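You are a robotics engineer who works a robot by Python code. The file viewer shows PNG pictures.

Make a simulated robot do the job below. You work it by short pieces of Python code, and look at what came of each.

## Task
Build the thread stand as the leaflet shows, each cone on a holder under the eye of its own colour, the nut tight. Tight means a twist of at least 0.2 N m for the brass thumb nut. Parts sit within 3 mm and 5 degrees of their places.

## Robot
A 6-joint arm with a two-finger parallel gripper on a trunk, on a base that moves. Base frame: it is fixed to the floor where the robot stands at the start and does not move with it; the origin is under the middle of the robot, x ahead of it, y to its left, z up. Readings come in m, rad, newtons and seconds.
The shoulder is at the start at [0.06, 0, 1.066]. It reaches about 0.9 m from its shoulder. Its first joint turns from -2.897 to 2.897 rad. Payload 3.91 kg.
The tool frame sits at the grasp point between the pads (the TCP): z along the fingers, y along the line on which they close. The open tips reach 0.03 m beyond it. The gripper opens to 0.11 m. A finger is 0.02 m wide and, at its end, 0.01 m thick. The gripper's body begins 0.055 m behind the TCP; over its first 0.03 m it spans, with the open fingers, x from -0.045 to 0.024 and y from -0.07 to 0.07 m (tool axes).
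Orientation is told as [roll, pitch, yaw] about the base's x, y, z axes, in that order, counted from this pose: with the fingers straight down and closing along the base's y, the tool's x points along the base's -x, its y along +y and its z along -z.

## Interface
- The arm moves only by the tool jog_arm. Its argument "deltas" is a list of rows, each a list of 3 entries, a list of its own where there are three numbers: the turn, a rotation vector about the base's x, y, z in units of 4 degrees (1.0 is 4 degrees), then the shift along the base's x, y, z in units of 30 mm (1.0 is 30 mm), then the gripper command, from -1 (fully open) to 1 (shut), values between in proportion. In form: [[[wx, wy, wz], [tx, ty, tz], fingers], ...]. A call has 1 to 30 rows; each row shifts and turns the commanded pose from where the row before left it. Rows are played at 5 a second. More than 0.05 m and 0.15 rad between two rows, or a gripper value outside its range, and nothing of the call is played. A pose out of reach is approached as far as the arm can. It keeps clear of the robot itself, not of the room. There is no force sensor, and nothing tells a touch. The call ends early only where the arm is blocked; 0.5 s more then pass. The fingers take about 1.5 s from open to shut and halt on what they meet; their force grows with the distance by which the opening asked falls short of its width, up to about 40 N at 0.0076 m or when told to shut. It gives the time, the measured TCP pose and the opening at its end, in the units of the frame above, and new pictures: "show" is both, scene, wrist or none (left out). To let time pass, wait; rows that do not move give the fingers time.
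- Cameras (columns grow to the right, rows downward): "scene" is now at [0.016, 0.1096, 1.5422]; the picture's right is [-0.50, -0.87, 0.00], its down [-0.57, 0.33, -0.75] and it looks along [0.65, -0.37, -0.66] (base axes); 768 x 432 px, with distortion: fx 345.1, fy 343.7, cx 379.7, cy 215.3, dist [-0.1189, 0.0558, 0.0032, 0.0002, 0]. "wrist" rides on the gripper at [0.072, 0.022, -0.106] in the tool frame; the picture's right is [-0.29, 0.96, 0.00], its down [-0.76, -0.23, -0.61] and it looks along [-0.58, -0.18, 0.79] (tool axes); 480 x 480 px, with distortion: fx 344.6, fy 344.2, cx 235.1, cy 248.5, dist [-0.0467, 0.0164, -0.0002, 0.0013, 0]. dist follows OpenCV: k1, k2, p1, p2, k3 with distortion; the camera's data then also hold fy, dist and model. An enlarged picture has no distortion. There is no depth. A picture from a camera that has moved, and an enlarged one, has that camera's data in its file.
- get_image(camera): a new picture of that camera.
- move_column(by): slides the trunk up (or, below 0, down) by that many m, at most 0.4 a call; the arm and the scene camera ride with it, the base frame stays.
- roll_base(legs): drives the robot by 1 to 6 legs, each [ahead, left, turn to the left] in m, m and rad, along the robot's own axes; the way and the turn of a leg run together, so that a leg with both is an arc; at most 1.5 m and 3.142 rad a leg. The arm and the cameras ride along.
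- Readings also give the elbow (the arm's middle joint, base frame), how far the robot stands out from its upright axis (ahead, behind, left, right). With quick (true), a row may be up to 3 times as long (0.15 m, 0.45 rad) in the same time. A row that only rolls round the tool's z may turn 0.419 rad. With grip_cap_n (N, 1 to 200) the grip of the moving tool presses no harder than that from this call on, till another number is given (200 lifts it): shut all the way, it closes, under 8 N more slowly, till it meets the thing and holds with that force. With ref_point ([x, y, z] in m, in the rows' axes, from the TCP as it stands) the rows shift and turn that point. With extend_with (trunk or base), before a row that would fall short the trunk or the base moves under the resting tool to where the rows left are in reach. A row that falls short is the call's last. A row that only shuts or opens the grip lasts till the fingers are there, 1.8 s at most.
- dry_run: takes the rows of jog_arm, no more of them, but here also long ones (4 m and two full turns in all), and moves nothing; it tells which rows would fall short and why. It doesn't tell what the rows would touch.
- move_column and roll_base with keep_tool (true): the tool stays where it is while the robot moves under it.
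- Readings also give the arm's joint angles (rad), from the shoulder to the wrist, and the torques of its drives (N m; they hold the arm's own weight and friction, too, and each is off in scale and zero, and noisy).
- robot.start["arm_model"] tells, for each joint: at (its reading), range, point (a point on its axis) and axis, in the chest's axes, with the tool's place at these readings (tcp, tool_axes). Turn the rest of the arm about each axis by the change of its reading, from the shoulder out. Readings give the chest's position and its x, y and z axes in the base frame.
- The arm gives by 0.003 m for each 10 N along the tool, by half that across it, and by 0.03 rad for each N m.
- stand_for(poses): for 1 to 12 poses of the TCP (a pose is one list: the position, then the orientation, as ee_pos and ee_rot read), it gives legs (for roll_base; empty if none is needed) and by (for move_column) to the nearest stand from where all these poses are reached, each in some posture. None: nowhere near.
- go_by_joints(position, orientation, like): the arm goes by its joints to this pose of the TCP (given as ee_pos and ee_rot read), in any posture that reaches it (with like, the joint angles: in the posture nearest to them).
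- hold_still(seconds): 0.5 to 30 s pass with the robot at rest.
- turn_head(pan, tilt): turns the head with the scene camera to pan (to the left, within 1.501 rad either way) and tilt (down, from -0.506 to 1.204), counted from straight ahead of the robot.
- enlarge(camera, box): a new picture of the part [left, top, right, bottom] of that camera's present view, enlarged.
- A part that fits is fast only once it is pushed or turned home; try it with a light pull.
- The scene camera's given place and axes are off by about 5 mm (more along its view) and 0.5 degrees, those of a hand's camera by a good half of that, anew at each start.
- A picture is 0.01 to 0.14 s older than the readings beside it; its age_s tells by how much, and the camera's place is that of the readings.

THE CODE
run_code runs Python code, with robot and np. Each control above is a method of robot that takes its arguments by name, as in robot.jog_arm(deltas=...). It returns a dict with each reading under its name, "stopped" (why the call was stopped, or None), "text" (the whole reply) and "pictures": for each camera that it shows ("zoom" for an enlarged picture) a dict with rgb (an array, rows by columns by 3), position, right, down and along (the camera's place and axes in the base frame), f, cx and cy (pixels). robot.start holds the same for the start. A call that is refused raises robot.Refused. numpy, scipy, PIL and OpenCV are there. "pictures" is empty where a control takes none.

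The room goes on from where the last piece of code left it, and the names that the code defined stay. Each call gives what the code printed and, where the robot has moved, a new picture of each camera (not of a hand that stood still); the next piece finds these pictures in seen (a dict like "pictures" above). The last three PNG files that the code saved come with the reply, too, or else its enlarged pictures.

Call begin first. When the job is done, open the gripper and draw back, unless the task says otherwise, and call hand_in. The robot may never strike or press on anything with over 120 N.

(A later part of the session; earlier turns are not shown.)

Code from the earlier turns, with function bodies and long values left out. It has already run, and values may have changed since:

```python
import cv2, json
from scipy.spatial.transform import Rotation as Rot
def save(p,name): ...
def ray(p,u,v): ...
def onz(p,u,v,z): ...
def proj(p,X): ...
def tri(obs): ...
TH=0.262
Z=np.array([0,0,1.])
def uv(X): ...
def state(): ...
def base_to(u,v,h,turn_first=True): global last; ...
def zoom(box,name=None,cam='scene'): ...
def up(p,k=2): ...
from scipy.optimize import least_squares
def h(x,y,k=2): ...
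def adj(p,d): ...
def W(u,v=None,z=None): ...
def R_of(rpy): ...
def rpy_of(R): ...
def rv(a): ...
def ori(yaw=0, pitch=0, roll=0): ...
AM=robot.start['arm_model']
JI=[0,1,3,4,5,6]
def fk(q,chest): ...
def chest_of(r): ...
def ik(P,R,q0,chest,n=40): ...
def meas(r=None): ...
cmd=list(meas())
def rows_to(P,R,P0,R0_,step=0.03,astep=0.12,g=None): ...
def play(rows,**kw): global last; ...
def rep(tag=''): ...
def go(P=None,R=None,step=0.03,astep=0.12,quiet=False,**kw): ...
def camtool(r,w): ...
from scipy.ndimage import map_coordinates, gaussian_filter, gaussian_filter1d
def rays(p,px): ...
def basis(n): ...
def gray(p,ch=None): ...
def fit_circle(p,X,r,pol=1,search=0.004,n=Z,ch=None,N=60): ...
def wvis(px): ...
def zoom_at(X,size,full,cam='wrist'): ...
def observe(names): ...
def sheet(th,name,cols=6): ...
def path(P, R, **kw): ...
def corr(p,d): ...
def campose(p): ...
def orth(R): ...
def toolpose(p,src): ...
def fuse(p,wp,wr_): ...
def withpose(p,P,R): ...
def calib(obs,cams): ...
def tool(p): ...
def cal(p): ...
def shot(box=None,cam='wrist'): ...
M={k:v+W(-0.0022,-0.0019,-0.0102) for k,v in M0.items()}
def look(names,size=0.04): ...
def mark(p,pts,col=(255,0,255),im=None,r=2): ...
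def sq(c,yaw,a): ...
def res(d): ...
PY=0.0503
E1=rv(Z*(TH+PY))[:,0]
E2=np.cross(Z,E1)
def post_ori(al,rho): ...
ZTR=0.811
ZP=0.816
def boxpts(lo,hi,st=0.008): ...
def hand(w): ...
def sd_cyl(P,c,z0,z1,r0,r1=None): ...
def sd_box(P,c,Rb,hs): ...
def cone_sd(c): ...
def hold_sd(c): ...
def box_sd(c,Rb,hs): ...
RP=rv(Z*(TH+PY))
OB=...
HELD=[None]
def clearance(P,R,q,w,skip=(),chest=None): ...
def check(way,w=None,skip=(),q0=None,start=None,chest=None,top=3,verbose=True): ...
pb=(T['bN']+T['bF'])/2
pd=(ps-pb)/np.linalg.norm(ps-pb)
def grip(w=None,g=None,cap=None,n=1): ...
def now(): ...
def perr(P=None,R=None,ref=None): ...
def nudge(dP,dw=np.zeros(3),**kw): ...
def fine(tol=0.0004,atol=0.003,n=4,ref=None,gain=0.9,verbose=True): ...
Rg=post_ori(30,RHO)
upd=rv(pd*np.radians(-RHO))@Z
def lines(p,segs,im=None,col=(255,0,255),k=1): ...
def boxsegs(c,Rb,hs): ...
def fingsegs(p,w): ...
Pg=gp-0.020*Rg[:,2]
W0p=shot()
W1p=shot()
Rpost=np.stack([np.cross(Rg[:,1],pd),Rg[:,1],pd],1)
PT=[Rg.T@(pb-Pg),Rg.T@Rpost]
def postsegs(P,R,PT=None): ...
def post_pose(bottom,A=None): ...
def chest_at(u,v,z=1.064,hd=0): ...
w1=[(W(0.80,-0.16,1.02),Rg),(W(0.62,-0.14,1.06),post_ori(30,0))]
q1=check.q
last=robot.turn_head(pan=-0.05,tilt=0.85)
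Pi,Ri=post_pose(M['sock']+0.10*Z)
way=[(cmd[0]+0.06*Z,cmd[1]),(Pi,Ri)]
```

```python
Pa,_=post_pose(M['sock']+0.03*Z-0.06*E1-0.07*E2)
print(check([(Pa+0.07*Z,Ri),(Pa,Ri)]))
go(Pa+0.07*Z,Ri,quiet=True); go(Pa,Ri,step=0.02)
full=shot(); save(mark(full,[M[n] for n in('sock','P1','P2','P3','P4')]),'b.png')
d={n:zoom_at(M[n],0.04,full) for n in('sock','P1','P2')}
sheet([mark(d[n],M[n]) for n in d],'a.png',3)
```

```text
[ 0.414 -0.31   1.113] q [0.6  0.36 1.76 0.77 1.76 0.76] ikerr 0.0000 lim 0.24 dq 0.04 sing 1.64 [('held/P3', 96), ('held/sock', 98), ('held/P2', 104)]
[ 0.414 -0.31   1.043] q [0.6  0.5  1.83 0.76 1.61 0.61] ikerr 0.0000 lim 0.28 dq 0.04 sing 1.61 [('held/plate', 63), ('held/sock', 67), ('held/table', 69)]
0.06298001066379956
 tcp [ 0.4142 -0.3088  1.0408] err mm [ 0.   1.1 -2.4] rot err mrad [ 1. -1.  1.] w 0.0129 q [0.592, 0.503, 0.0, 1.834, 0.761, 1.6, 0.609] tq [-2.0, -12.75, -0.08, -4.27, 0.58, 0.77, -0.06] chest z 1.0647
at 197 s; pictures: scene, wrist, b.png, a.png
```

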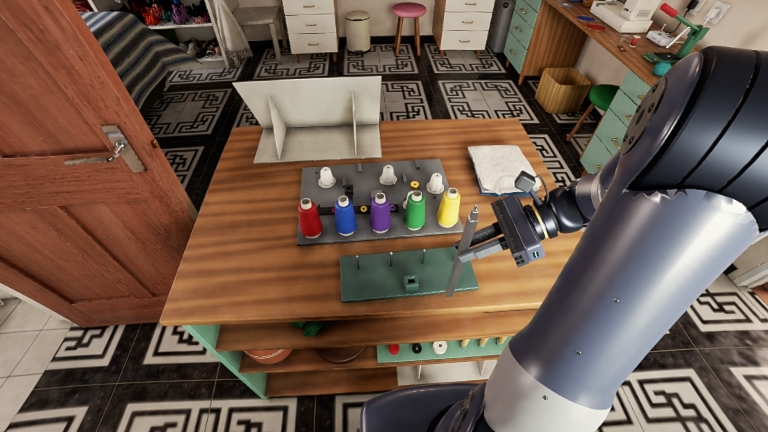

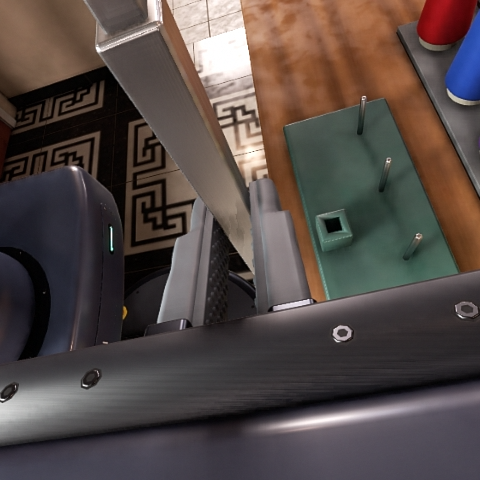

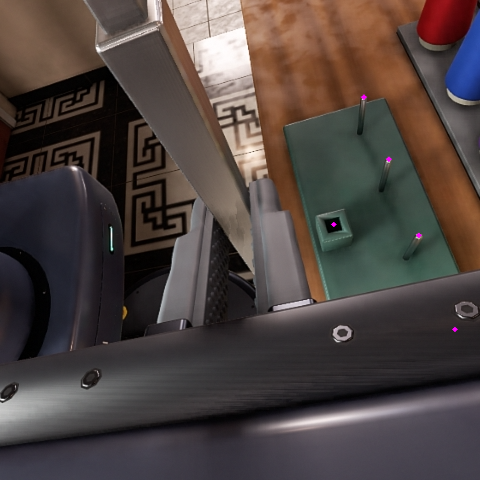

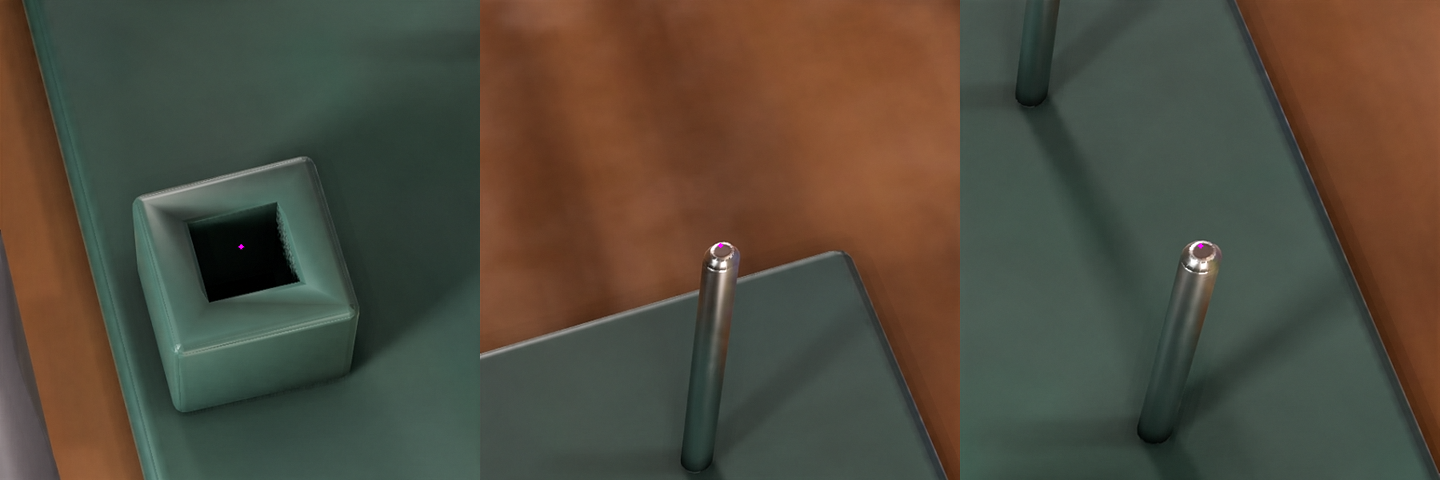

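```python
def edge_pts(p,a,b,pol=0,ref=None,sr=8,n=14,t=(0.12,0.88),g=None,sig=1.0):
    g=gray(p) if g is None else g
    X=a+(b-a)*np.linspace(*t,n)[:,None]; q=proj(p,X); d=q[-1]-q[0]; d/=np.linalg.norm(d); nr=np.array([-d[1],d[0]])
    if ref is not None and (q[n//2]-proj(p,ref)[0])@nr<0: nr=-nr
    ts=np.arange(-sr,sr+.01,0.1); px=q[:,None]+ts[None,:,None]*nr
    I=map_coordinates(g,[px[...,1],px[...,0]],order=3,mode='nearest'); dI=gaussian_filter1d(I,sig*5,axis=1,order=1,mode='nearest')
    dI=np.abs(dI) if pol==0 else pol*dI
    j=dI.argmax(1); ok=(j>2)&(j<len(ts)-3)
    return (q+ts[j][:,None]*nr)[ok]
def line_res(p,a,b,pts):
    q=proj(p,[a,b]); d=q[1]-q[0]; d/=np.linalg.norm(d)
    return (pts-q[0])@np.array([-d[1],d[0]])*(((a+b)/2-p['position'])@p['along'])/p['f']*1e3
def fit_sock(p,c0,yaw=None,sr=10):
    yaw=PY if yaw is None else yaw; c=c0.copy(); g=np.sqrt(gray(p))
    for s_ in (sr,4):
        C=sq(c,yaw,0.01444); E=[edge_pts(p,C[i],C[(i+1)%4],1,c,s_,g=g) for i in range(4)]
        def res(x):
            C=sq(c+np.r_[x[:2],0],yaw,0.01444+x[2]); return np.concatenate([line_res(p,C[i],C[(i+1)%4],E[i]) for i in range(4)])
        s=least_squares(res,np.zeros(3),x_scale=1e-3,loss='cauchy',f_scale=0.1); c=c+np.r_[s.x[:2],0]
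    return c,0.01444+s.x[2],np.median(np.abs(s.fun))
SV=[d]
print(uv(fit_sock(d['sock'],M['sock'])[0]).round(5),fit_sock(d['sock'],M['sock'])[1:], uv(onz(d['P1'],241,250,M['P1'][2])-M['P1']).round(4), uv(onz(d['P2'],243,250,M['P2'][2])-M['P2']).round(4))
FV=[]
def foot(p=None):
    P,R=now(); return P+R@PT[0]
for off in [(-0.06,-0.10,0.012),(0.03,-0.075,0.04),(-0.05,-0.06,0.012)]:
    Pa,_=post_pose(M['sock']+off[0]*E1+off[1]*E2+off[2]*Z)
    if off[0]>0 or len(FV)==2:
        way=[(cmd[0]*[1,1,0]+[0,0,1.06],Ri),(Pa*[1,1,0]+[0,0,1.06],Ri),(Pa,Ri)]
    else: way=[(Pa,Ri)]
    c=check(way,verbose=False); print(c)
    if c<0.015: continue
    for P,R in way: go(P,R,quiet=True,step=0.02)
    full=shot(); z=zoom_at(M['sock'],0.04,full); SV.append({'sock':z}); f=fit_sock(z,M['sock']); print(uv(f[0]).round(5),f[1:])
    s=zoom_at(foot()+0.02*Z,0.1,shot(None,'scene'),'scene'); s['tool']=full['tool']; FV.append(s)
save(np.hstack([mark(s['sock'],M['sock']) for s in SV]),'a.png')
save(lines(FV[-1],postsegs(*FV[-1]['tool']),k=2),'b.png')
```

```text
[ 0.4697  -0.2208   0.84323] (np.float64(0.014072945608201333), np.float64(0.03941189800135946)) [-0.0001 -0.0011  0.    ] [ 0.0002 -0.0009  0.    ]
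0.04722389070838955
[ 0.4702  -0.22054  0.84323] (np.float64(0.014101142596504516), np.float64(0.023304366262638695))
0.036539434574020195
[ 0.4693  -0.21901  0.84323] (np.float64(0.015251136491372209), np.float64(0.19805623518756302))
0.03948376760577265
[ 0.47037 -0.22047  0.84323] (np.float64(0.01419505280679369), np.float64(0.027685697398985576))
at 205 s; pictures: scene, wrist, a.png, b.png
```

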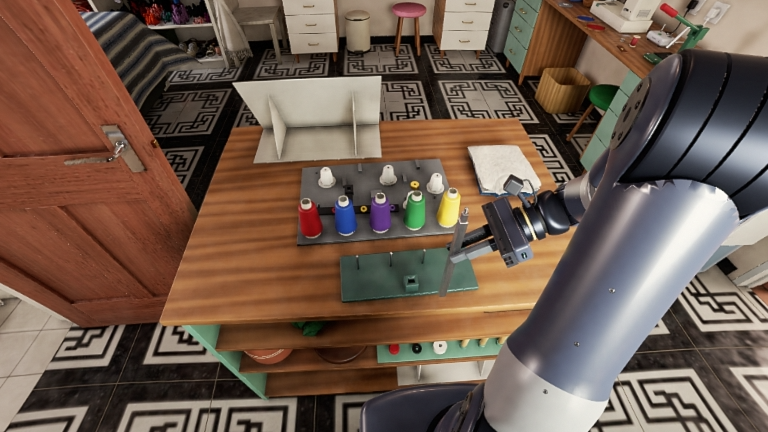

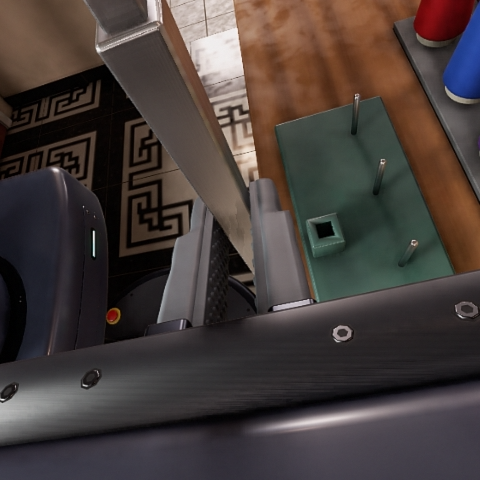

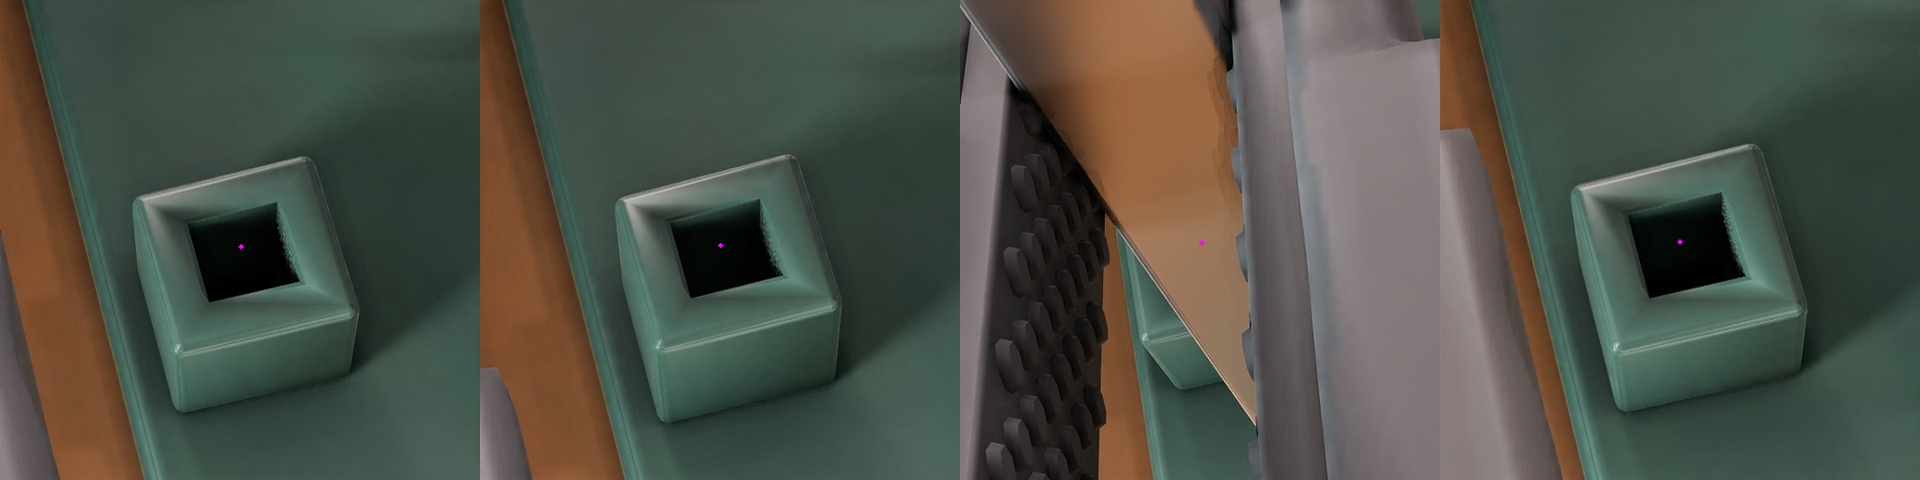

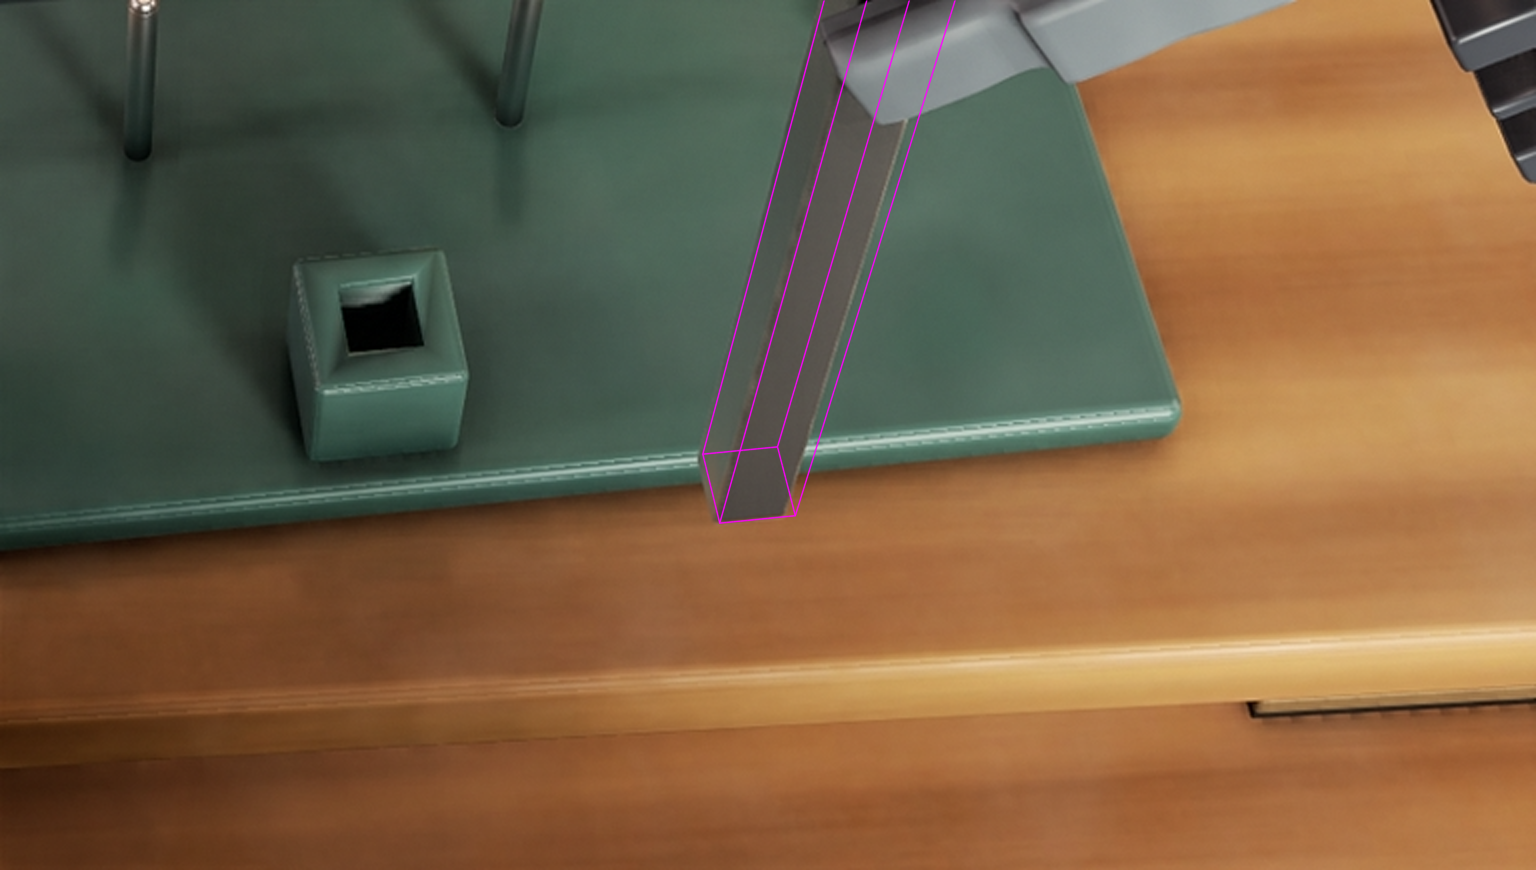

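```python
sh=W(0.0004,-0.0009,0)
for k in M: M[k]=M[k]+sh
Pa,_=post_pose(M['sock']+0.015*Z); go(Pa,Ri,step=0.015,quiet=True)
Pa,_=post_pose(M['sock']+0.006*Z); go(Pa,Ri,step=0.005)
fine(ref=PT[0],tol=0.0004,atol=0.004)
def scene_look(X,size=0.05):
    t=now(); s=zoom_at(X,size,shot(None,'scene'),'scene'); s['tool']=t; return s
def crop(p,X,hw=90,k=5):
    c=proj(p,X)[0]; H,Wd=p['rgb'].shape[:2]; l=int(np.clip(c[0]-hw,0,Wd-2*hw)); t=int(np.clip(c[1]-hw,0,H-2*hw))
    q=dict(p); q['rgb']=cv2.resize(p['rgb'][t:t+2*hw,l:l+2*hw],None,fx=k,fy=k,interpolation=cv2.INTER_CUBIC)
    q['f']=p['f']*k; q['cx']=(p['cx']-l+.5)*k-.5; q['cy']=(p['cy']-t+.5)*k-.5
    if 'fy' in p: q['fy']=p['fy']*k
    return q
def sqsegs(c,a,yaw=None): C=sq(c,PY if yaw is None else yaw,a); return [(C[i],C[(i+1)%4]) for i in range(4)]
s=scene_look(M['sock']); c=crop(s,M['sock']-0.003*Z)
im=lines(c,postsegs(*s['tool'])); im=lines(c,sqsegs(M['sock'],0.01444)+sqsegs(M['sock']+0.0013*Z,0.028),im,(255,255,0))
save(np.hstack([c['rgb'],im]),'a.png')
c0=crop(FV[-1],M['sock']); c1=crop(FV[-1],FV[-1]['tool'][0]+FV[-1]['tool'][1]@PT[0])
save(np.hstack([lines(c0,sqsegs(M['sock'],0.01444)+sqsegs(M['sock']+0.0013*Z,0.028),None,(255,255,0)),lines(c1,postsegs(*FV[-1]['tool']))]),'b.png')
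```

```text
tcp [ 0.4721 -0.2398  1.0172] err mm [ 1.1 -1.8 -2. ] rot err mrad [ 1. -3. -3.] w 0.0129 q [0.36, 0.59, 0.0, 1.789, 0.923, 1.45, 0.688] tq [-1.5, -13.62, -0.21, -4.4, 0.63, 0.73, -0.07] chest z 1.0647
fine 2 left mm [-0.16 -0.15  0.15] mrad [1.1 3.5 0.2]
at 209 s; pictures: scene, wrist, a.png, b.png
```

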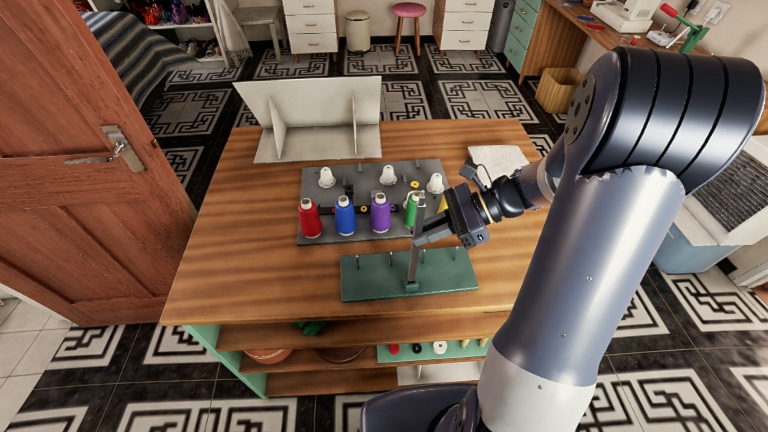

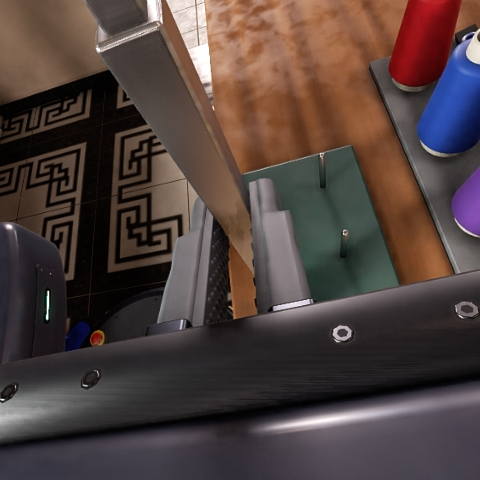

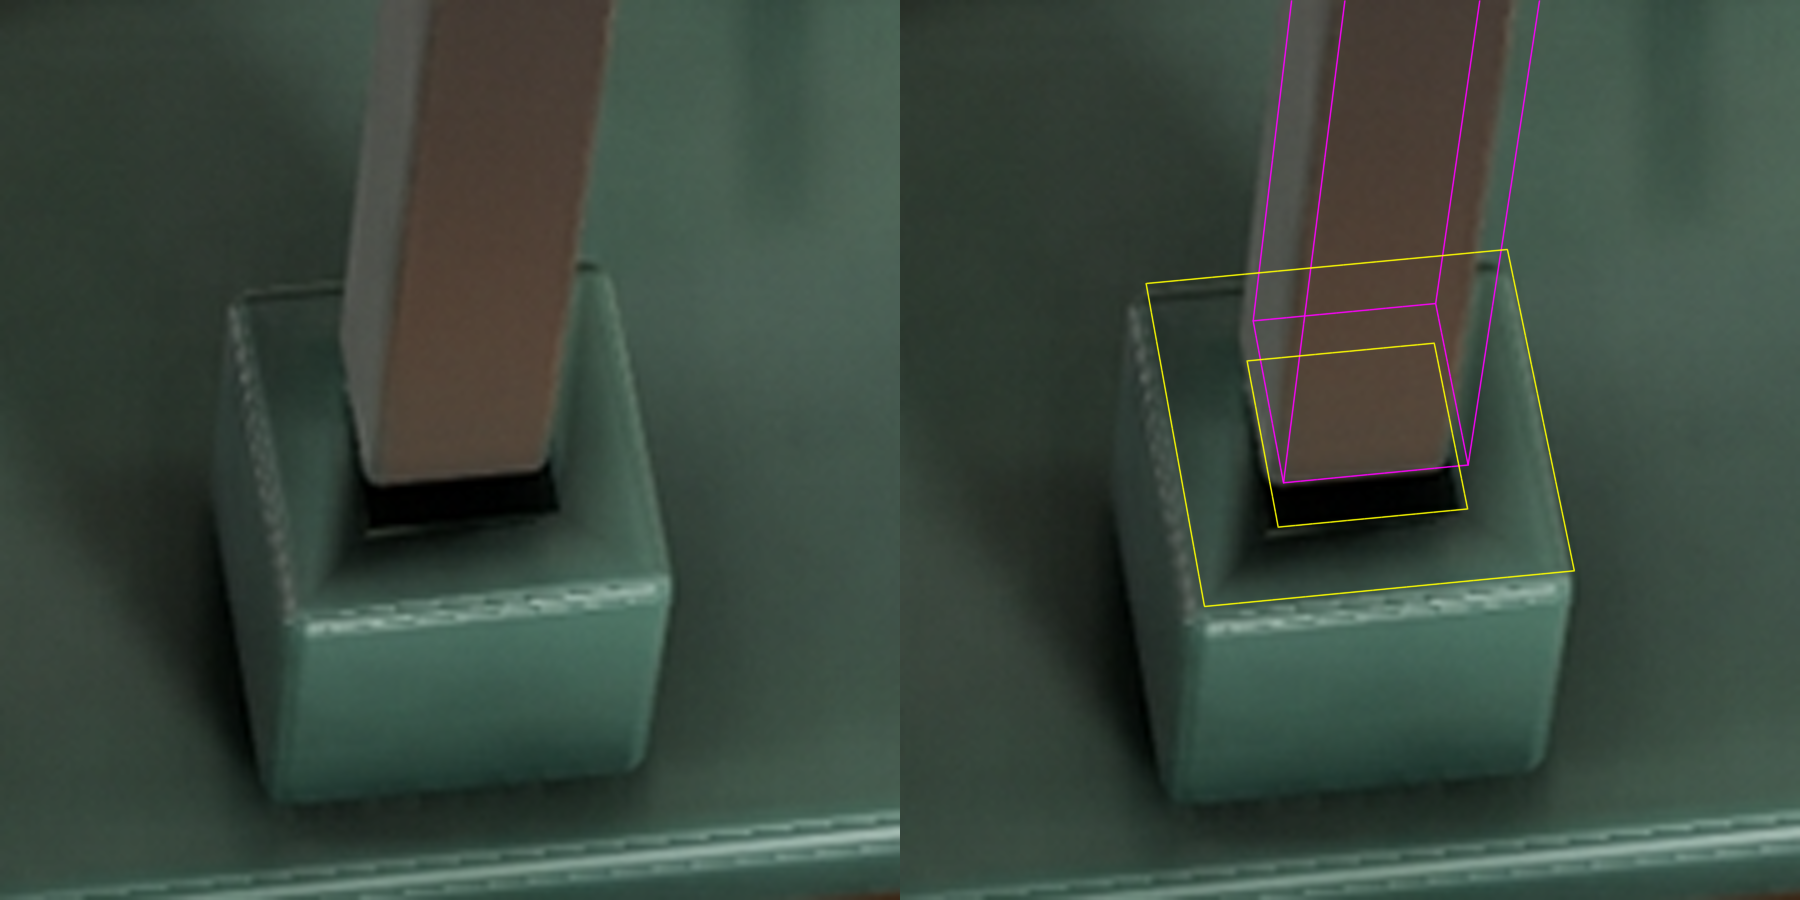

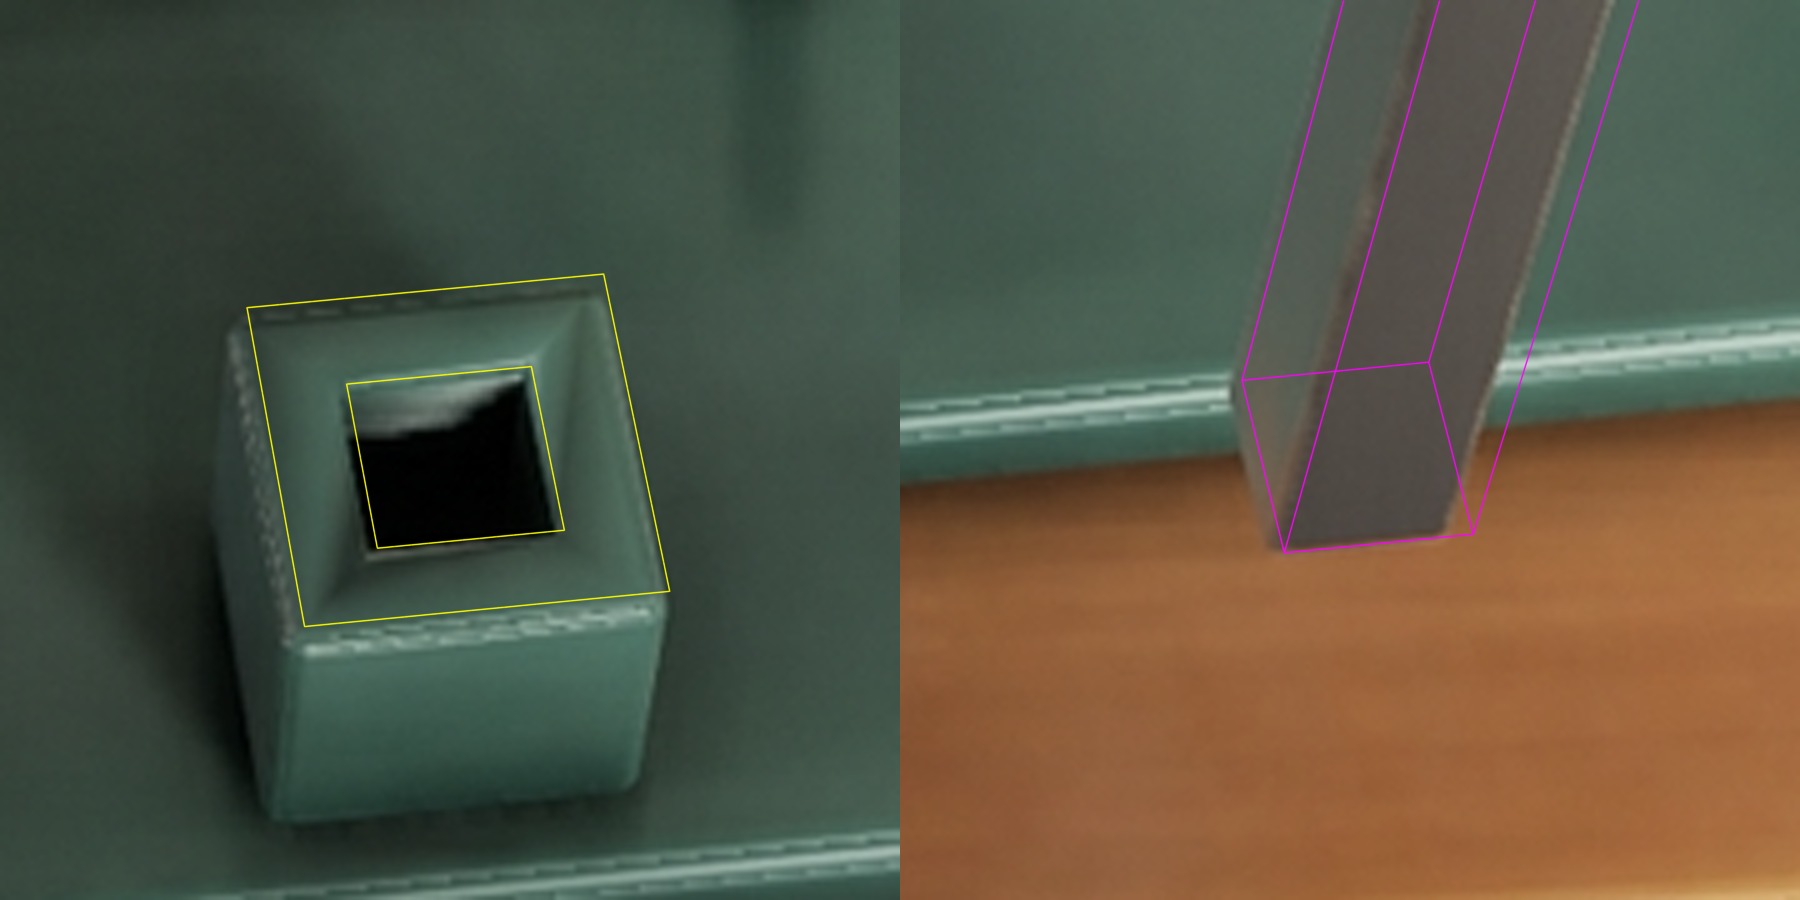

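```python
SIG=np.array([0.35,0.35,0.25,0.08,0.08,0.04])
def tq(): return np.array(last['joint torques'])[JI]
def tqavg(n=3):
    a=[tq()]
    for i in range(n-1): nudge(np.zeros(3)); a.append(tq())
    return np.mean(a,0)
def force(dt,X):
    _,_,pts,axs=fk(last['joint angles'],chest_of(last)); J=np.cross(axs,X-pts)
    return -np.linalg.lstsq(J/SIG[:,None],dt/SIG,rcond=None)[0]   # force of the world on the hand
def descend(dist,step,ref,base=None,fmax=8,lagmax=0.002,dirn=-Z,verbose=True,lag0=None):
    e0=perr(ref=ref)[0] if lag0 is None else lag0; base=tqavg() if base is None else base; done=0; log=[]
    while done<dist-1e-6:
        st=min(step,dist-done); ok=go(cmd[0]+st*dirn,quiet=True); done+=st
        p,Rm=now(); X=p+Rm@ref; e=cmd[0]+cmd[1]@ref-X; F=force(tq()-base,X); w=Rot.from_matrix(Rm@cmd[1].T).as_rotvec()
        lag=(e-e0)@dirn; log.append((done,X,F,lag))
        if verbose: print('%.1f'%(done*1e3),'ref',uv(X).round(4),'off',(uv(-e)*1e3).round(1),'rot',(uv(w)*1e3).round(0),'F',uv(F).round(1),'w',last['width'])
        if not ok or -F@dirn>fmax or lag>lagmax: print('contact'); return False,log
    return True,log
go(cmd[0]-0.0005*E2-0.0001*E1,quiet=True)
go(cmd[0]-0.001*Z,quiet=True); base=tqavg()
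ok,log=descend(0.011,0.001,PT[0],base)
s=scene_look(M['sock']); save(crop(s,M['sock'])['rgb'],'a.png')
```

```text
1.0 ref [ 0.4702 -0.22    0.8473] off [0.1 1.2 0.1] rot [-0. -2. -2.] F [-0.2 -0.   0.1] w 0.0129
2.0 ref [ 0.4705 -0.2198  0.8468] off [0.4 1.3 0.6] rot [-1. -4. -1.] F [ 0.1 -0.2  0. ] w 0.0129
3.0 ref [ 0.4708 -0.2214  0.8453] off [ 0.8 -0.3  0. ] rot [-2. -2. -2.] F [ 0.3  0.5 -0.7] w 0.0129
4.0 ref [ 0.4699 -0.2216  0.8446] off [-0.2 -0.5  0.3] rot [-2. -3. -2.] F [ 0.  -0.3  0.7] w 0.0129
5.0 ref [ 0.4705 -0.2197  0.843 ] off [ 0.4  1.4 -0.2] rot [-1. -3. -1.] F [ 0.1 -0.3  0.5] w 0.0129
6.0 ref [ 0.4704 -0.2202  0.8418] off [ 0.3  0.9 -0.5] rot [-0. -2. -2.] F [-0.2 -0.3  0.8] w 0.0129
7.0 ref [ 0.4701 -0.22    0.8414] off [-0.   1.2  0.2] rot [-0. -3. -2.] F [ 0.3 -0.7  2.8] w 0.0129
8.0 ref [ 0.4709 -0.2214  0.8397] off [ 0.8 -0.3 -0.6] rot [-2. -3. -2.] F [ 0.2  0.2 -0.8] w 0.0129
9.0 ref [ 0.4705 -0.2214  0.8394] off [ 0.4 -0.2  0.2] rot [-1. -2. -2.] F [ 0.3  0.2 -0.4] w 0.0129
10.0 ref [ 0.4703 -0.2212  0.8388] off [ 0.2 -0.   0.5] rot [-2. -3. -2.] F [-0.1 -0.2  0.3] w 0.0129
11.0 ref [ 0.4704 -0.2206  0.8372] off [ 0.3  0.5 -0.1] rot [-2. -1. -1.] F [ 0.1  1.2 -1.5] w 0.0129
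at 216 s; pictures: scene, wrist, a.png
```

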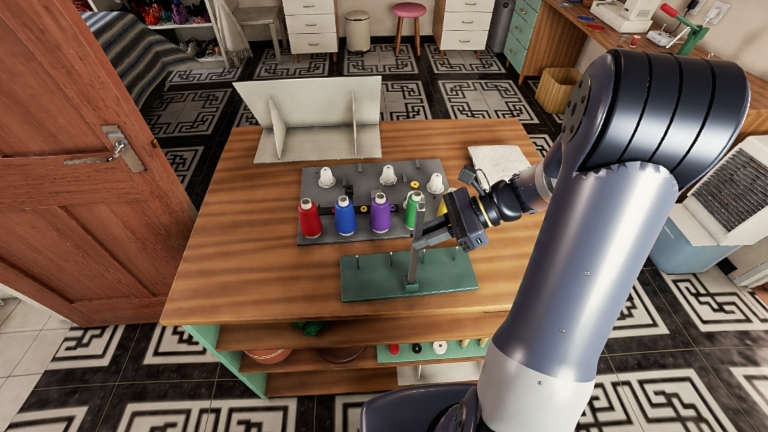

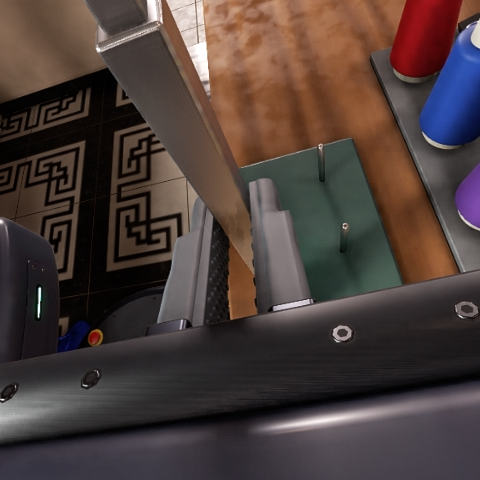

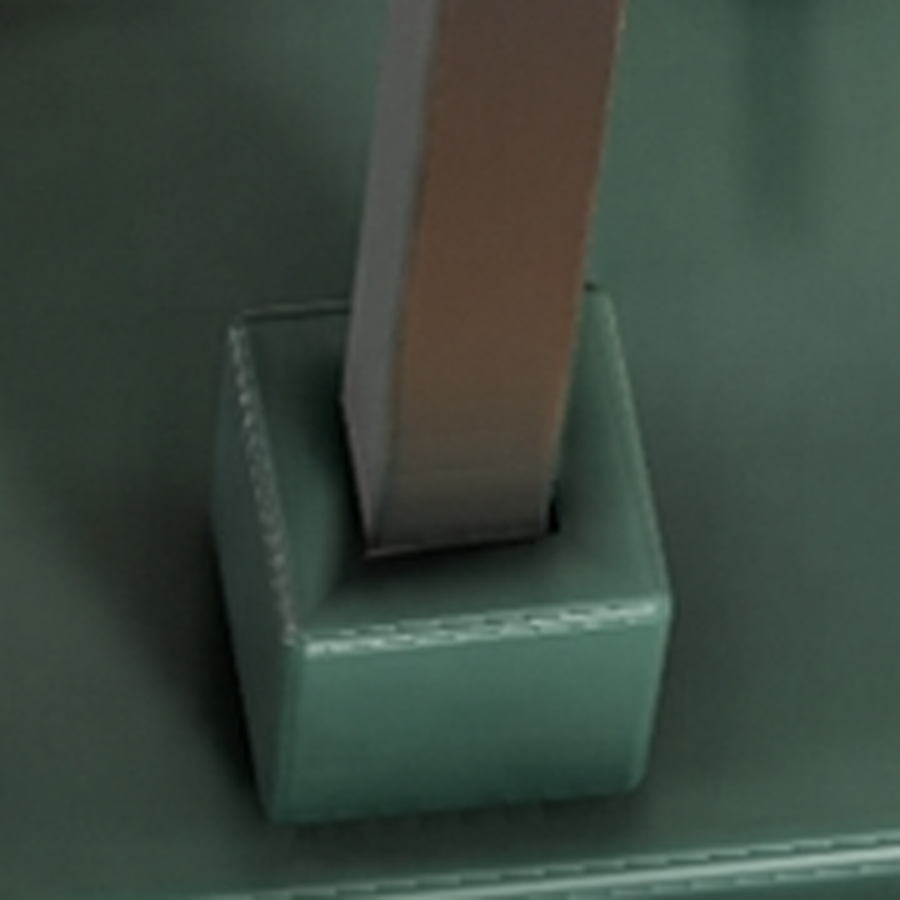

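```python
go(cmd[0]-0.0003*E2,quiet=True)
ok,log=descend(0.034,0.002,PT[0],base,fmax=9,lagmax=0.003)
s=scene_look(M['sock'],0.1); save(up(s),'a.png')
```

```text
2.0 ref [ 0.4703 -0.2212  0.8343] off [ 0.2  0.3 -0.9] rot [ 0. -3. -1.] F [ 0.1 -0.3  0.6] w 0.0129
4.0 ref [ 0.4698 -0.221   0.8329] off [-0.3  0.5 -0.3] rot [-1. -2. -0.] F [ 0.1  0.3 -0.6] w 0.0129
6.0 ref [ 0.4702 -0.2212  0.8314] off [0.1 0.3 0.1] rot [-1. -0. -1.] F [-0.2  0.3 -0.1] w 0.0129
8.0 ref [ 0.4703 -0.221   0.8296] off [0.2 0.5 0.4] rot [-2. -2. -1.] F [ 0.1  0.1 -0.1] w 0.0129
10.0 ref [ 0.4701 -0.2205  0.8271] off [ 0.   1.  -0.1] rot [-2.  0. -1.] F [-0.  -0.  -0.2] w 0.0129
12.0 ref [ 0.4708 -0.2208  0.825 ] off [ 0.7  0.6 -0.3] rot [-4. -3. -2.] F [ 0.1 -0.2 -0.7] w 0.0129
14.0 ref [ 0.4708 -0.221   0.8226] off [ 0.7  0.5 -0.6] rot [-2. -0. -1.] F [ 0.   0.5 -1.1] w 0.0129
16.0 ref [ 0.4707 -0.2204  0.8207] off [ 0.6  1.1 -0.5] rot [-2. -3. -1.] F [ 0.2 -0.1 -0.3] w 0.0129
18.0 ref [ 0.4705 -0.2211  0.8188] off [ 0.4  0.3 -0.4] rot [-2. -0. -2.] F [ 0.3 -0.1 -0.3] w 0.0129
20.0 ref [ 0.4698 -0.2212  0.8169] off [-0.3  0.2 -0.4] rot [-3. -2. -1.] F [ 0.3 -0.1 -0.2] w 0.0129
22.0 ref [ 0.4705 -0.2208  0.8155] off [0.4 0.7 0.3] rot [-1. -3. -2.] F [ 0.4 -0.6  4. ] w 0.0129
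24.0 ref [ 0.4703 -0.2205  0.8155] off [0.2 0.9 2.2] rot [-1. -2. -2.] F [ 0.6 -0.2  9.5] w 0.0129
contact
at 223 s; pictures: scene, wrist, a.png
```

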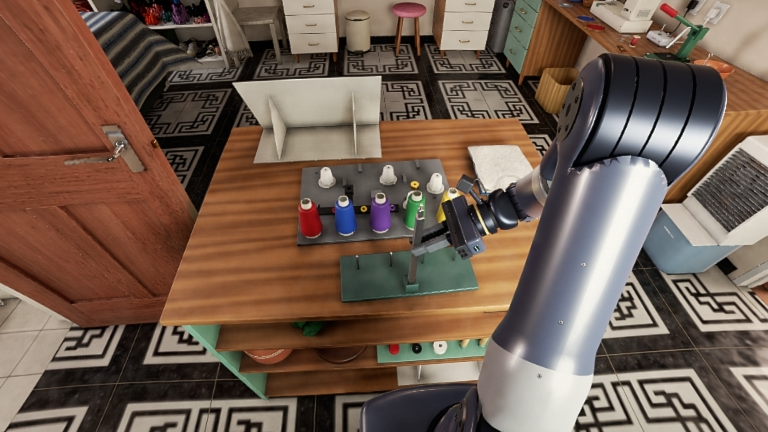

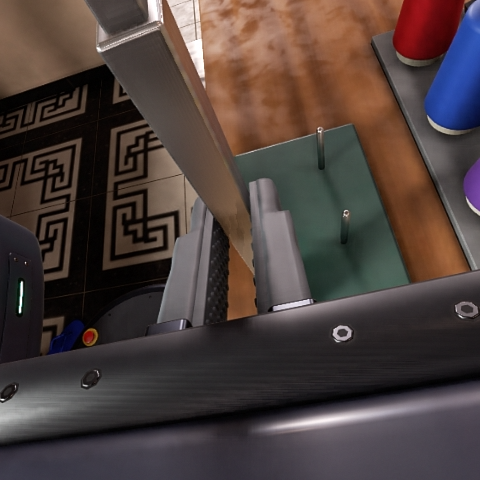

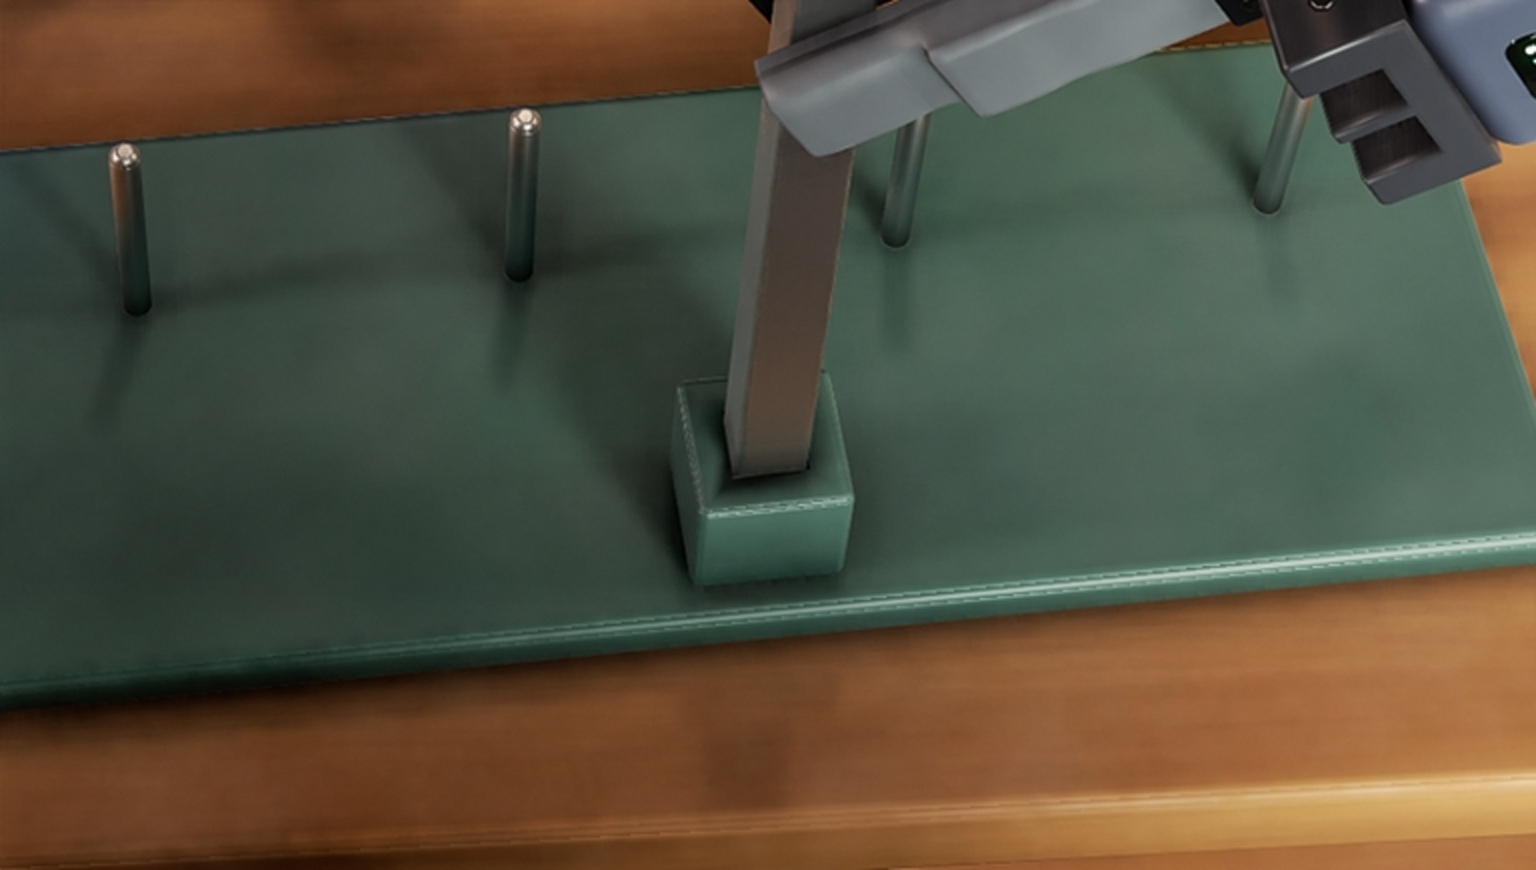

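```python
ok,log=descend(0.006,0.0015,PT[0],base,fmax=24,lagmax=0.007)
print('pull')
zc=cmd[0][2]-now()[0][2]; go(cmd[0]-zc*Z,quiet=True)
ok,log=descend(0.003,0.001,PT[0],base,fmax=7,lagmax=0.003,dirn=Z)
```

```text
1.5 ref [ 0.4702 -0.2204  0.8154] off [0.1 1.  3.7] rot [-0. -2. -2.] F [ 0.7 -0.  12.9] w 0.0129
3.0 ref [ 0.4704 -0.2205  0.8153] off [0.3 0.9 5.1] rot [-0. -2. -2.] F [ 0.8 -0.2 16.3] w 0.0129
4.5 ref [ 0.4702 -0.2205  0.8154] off [0.1 1.  6.7] rot [ 3. -3. -2.] F [ 0.8  1.2 21.2] w 0.0129
6.0 ref [ 0.4703 -0.2203  0.8151] off [0.2 1.2 7.9] rot [ 6. -3. -1.] F [ 0.8  0.9 24.9] w 0.0129
contact
pull
1.0 ref [ 0.47   -0.2205  0.8148] off [-0.1  0.9 -1.3] rot [ 6. -3. -1.] F [ 1.   0.4 -2.8] w 0.0129
2.0 ref [ 0.4697 -0.2204  0.8147] off [-0.4  1.  -2.4] rot [ 6. -2. -2.] F [ 1.1  2.2 -8.5] w 0.0129
contact
at 226 s; pictures: scene, wrist
```

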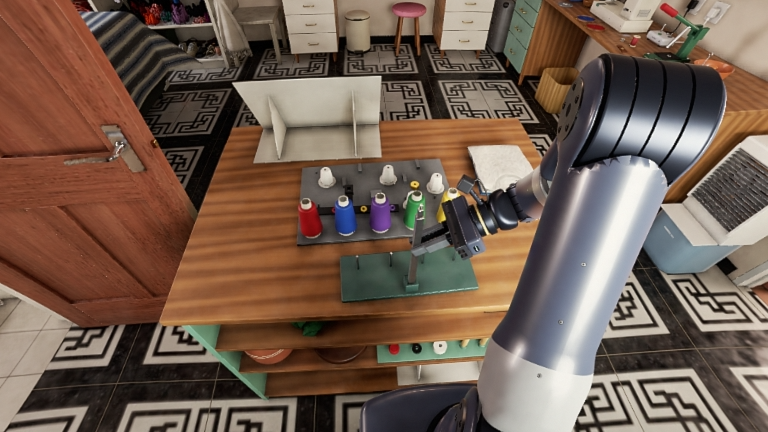

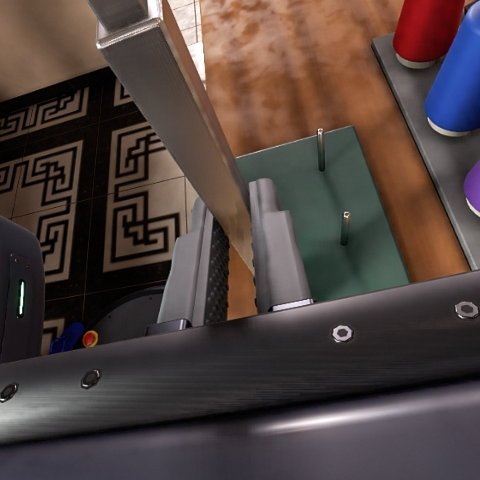

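```python
go(cmd[0]-0.002*Z,quiet=True); grip(0.045,n=2); HELD[0]=None
go(cmd[0]-0.05*E2+0.01*Z,step=0.015,quiet=True)
OB['post']=box_sd(M['sock']*[1,1,0]+[0,0,0.957],RP,[0.007,0.007,0.141])
way=[(cmd[0]-0.08*E2+0.05*Z,cmd[1]),(W(0.56,-0.40,1.05),ori(-90,-30))]
if check(way)>0.015:
    for P,R in way: go(P,R,quiet=True)
s=scene_look(M['sock']+0.13*Z,0.42); save(lines(s,boxsegs(M['sock']*[1,1,0]+[0,0,0.941],RP,[.007,.007,.125]),k=2),'a.png')
def hold_pose(c_base,yaw,lam,hh=0.022,roll=0):
    R=ori(yaw,-lam,roll); return np.array(c_base)+hh*Z-0.03*R[:,2],R
def qguess(yaw,P):
    d=uv(P)-[0.116,-0.275,0]; a=np.arctan2(d[1],d[0]); return [-a,0.7,0,1.3,0,1.1,a-np.radians(yaw)]
rg=np.array(AM['range'])
def evalp(P,R,yaw,w,skip):
    q,e=ik(P,R,qguess(yaw,P),chest_of(last),60)
    lim=np.minimum(q-rg[:,0],rg[:,1]-q)[JI].min()
    if e>1e-3 or lim<0.15: return None
    return clearance(P,R,q,w,skip)[0],q
for n in('H1','H2','H3','H4','P1','P2','P3','P4'):
    base_=M[n]*[1,1,0]+[0,0,ZTR if n[0]=='H' else ZP]
    for lam in(0,15,25,35):
        row=[]
        for yaw in range(-150,151,30):
            r=evalp(*hold_pose(base_,yaw,lam),yaw,0.052,[n,('fing','tray'),('fing','table'),('fing','plate')])
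            row.append('   .' if r is None else '%4d'%(r[0][0]*1e3))
        print(n,'%2d'%lam,' '.join(row))
```

```text
[ 0.478 -0.369  1.045] q [0.62 0.67 1.53 0.75 1.72 0.69] ikerr 0.0000 lim 0.29 dq 0.04 sing 1.53 [('fing/post', 46), ('body/post', 110), ('fing/P3', 114)]
[ 0.56 -0.4   1.05] q [0.46 0.64 1.29 0.46 1.48 0.99] ikerr 0.0000 lim 0.34 dq 0.07 sing 1.48 [('fing/post', 118), ('fing/Cy', 121), ('fing/P4', 152)]
H1  0    .    .    .    .    .    .    .    .    .    .    .
H1 15    .    .    .    .    .    .    .    .    .    .    .
H1 25    .    .    .    .    .    .    .    .    .    .    .
H1 35   16  -35    .    .    .    .    .    .    .    .   25
H2  0    .    .    .    .    .    .    .    .    .    .    .
H2 15  -13  -42    .    .    .    .    .    .    .    .  -29
H2 25   23   -8    .    .    .    .    .    .    .  -56    5
H2 35   24   10    .    .    .    .    .    .    .  -38   22
H3  0    6    6    6    6    6    6    6    6    6    6    6
H3 15   17   17   25    .    .    .    .    .  -16   22   14
H3 25    9   15    .    .    .    .    .    .  -36   24    1
H3 35   -7   14    .    .    .    .    .    .  -60    5  -12
H4  0   -3   -7   -7    0   13    6    6   -6   -7   -7    0
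H4 15   -7  -10   -6    1    9   -8   -5    0   -6  -13   -7
H4 25  -12  -12  -13    2    .    .    .  -21   -7  -15  -13
H4 35  -20  -17  -21    3    .    .    .  -74  -20  -16  -20
P1  0    .   42   40   37   33   29   31   29   14   39   33
P1 15    .   -6   -9    5   16   29   32   15   39   50   38
P1 25    0  -41  -39   -6    3   23   20    7   39   56   39
P1 35    .  -61  -41   -5   -2    1    0    4   36   57   40
P2  0  -18  -18  -18  -18  -18  -18  -18  -18  -18  -18  -18
P2 15  -63  -50  -29  -11    2    9    7   -4    6    0   -4
P2 25  -49  -30   -3   -1    2   20   15   11    7   12   -4
P2 35  -38  -20   -3    4   -9    1   -2   10   12   13   -4
P3  0  -14  -14  -14  -14  -14  -14  -14  -14  -14  -14  -14
P3 15   -8   -5   15   24    2   -6    4   -8  -27  -50  -66
P3 25   -6    5   16   23    6   18    8    3   -7  -24  -53
P3 35   -6   14   13    9  -10    0   -6   14   -6  -14  -42
P4  0   32   39   41   23   19   31   32   30   41   42   35
P4 15   37   53   41   18   28   31   21   16   -2   -7    8
P4 25   39   54   42   17   10   21    5    3  -30  -45  -10
P4 35   40   54   44   16   -6    0  -10    0  -38  -71   -9
at 231 s; pictures: scene, wrist, a.png
```

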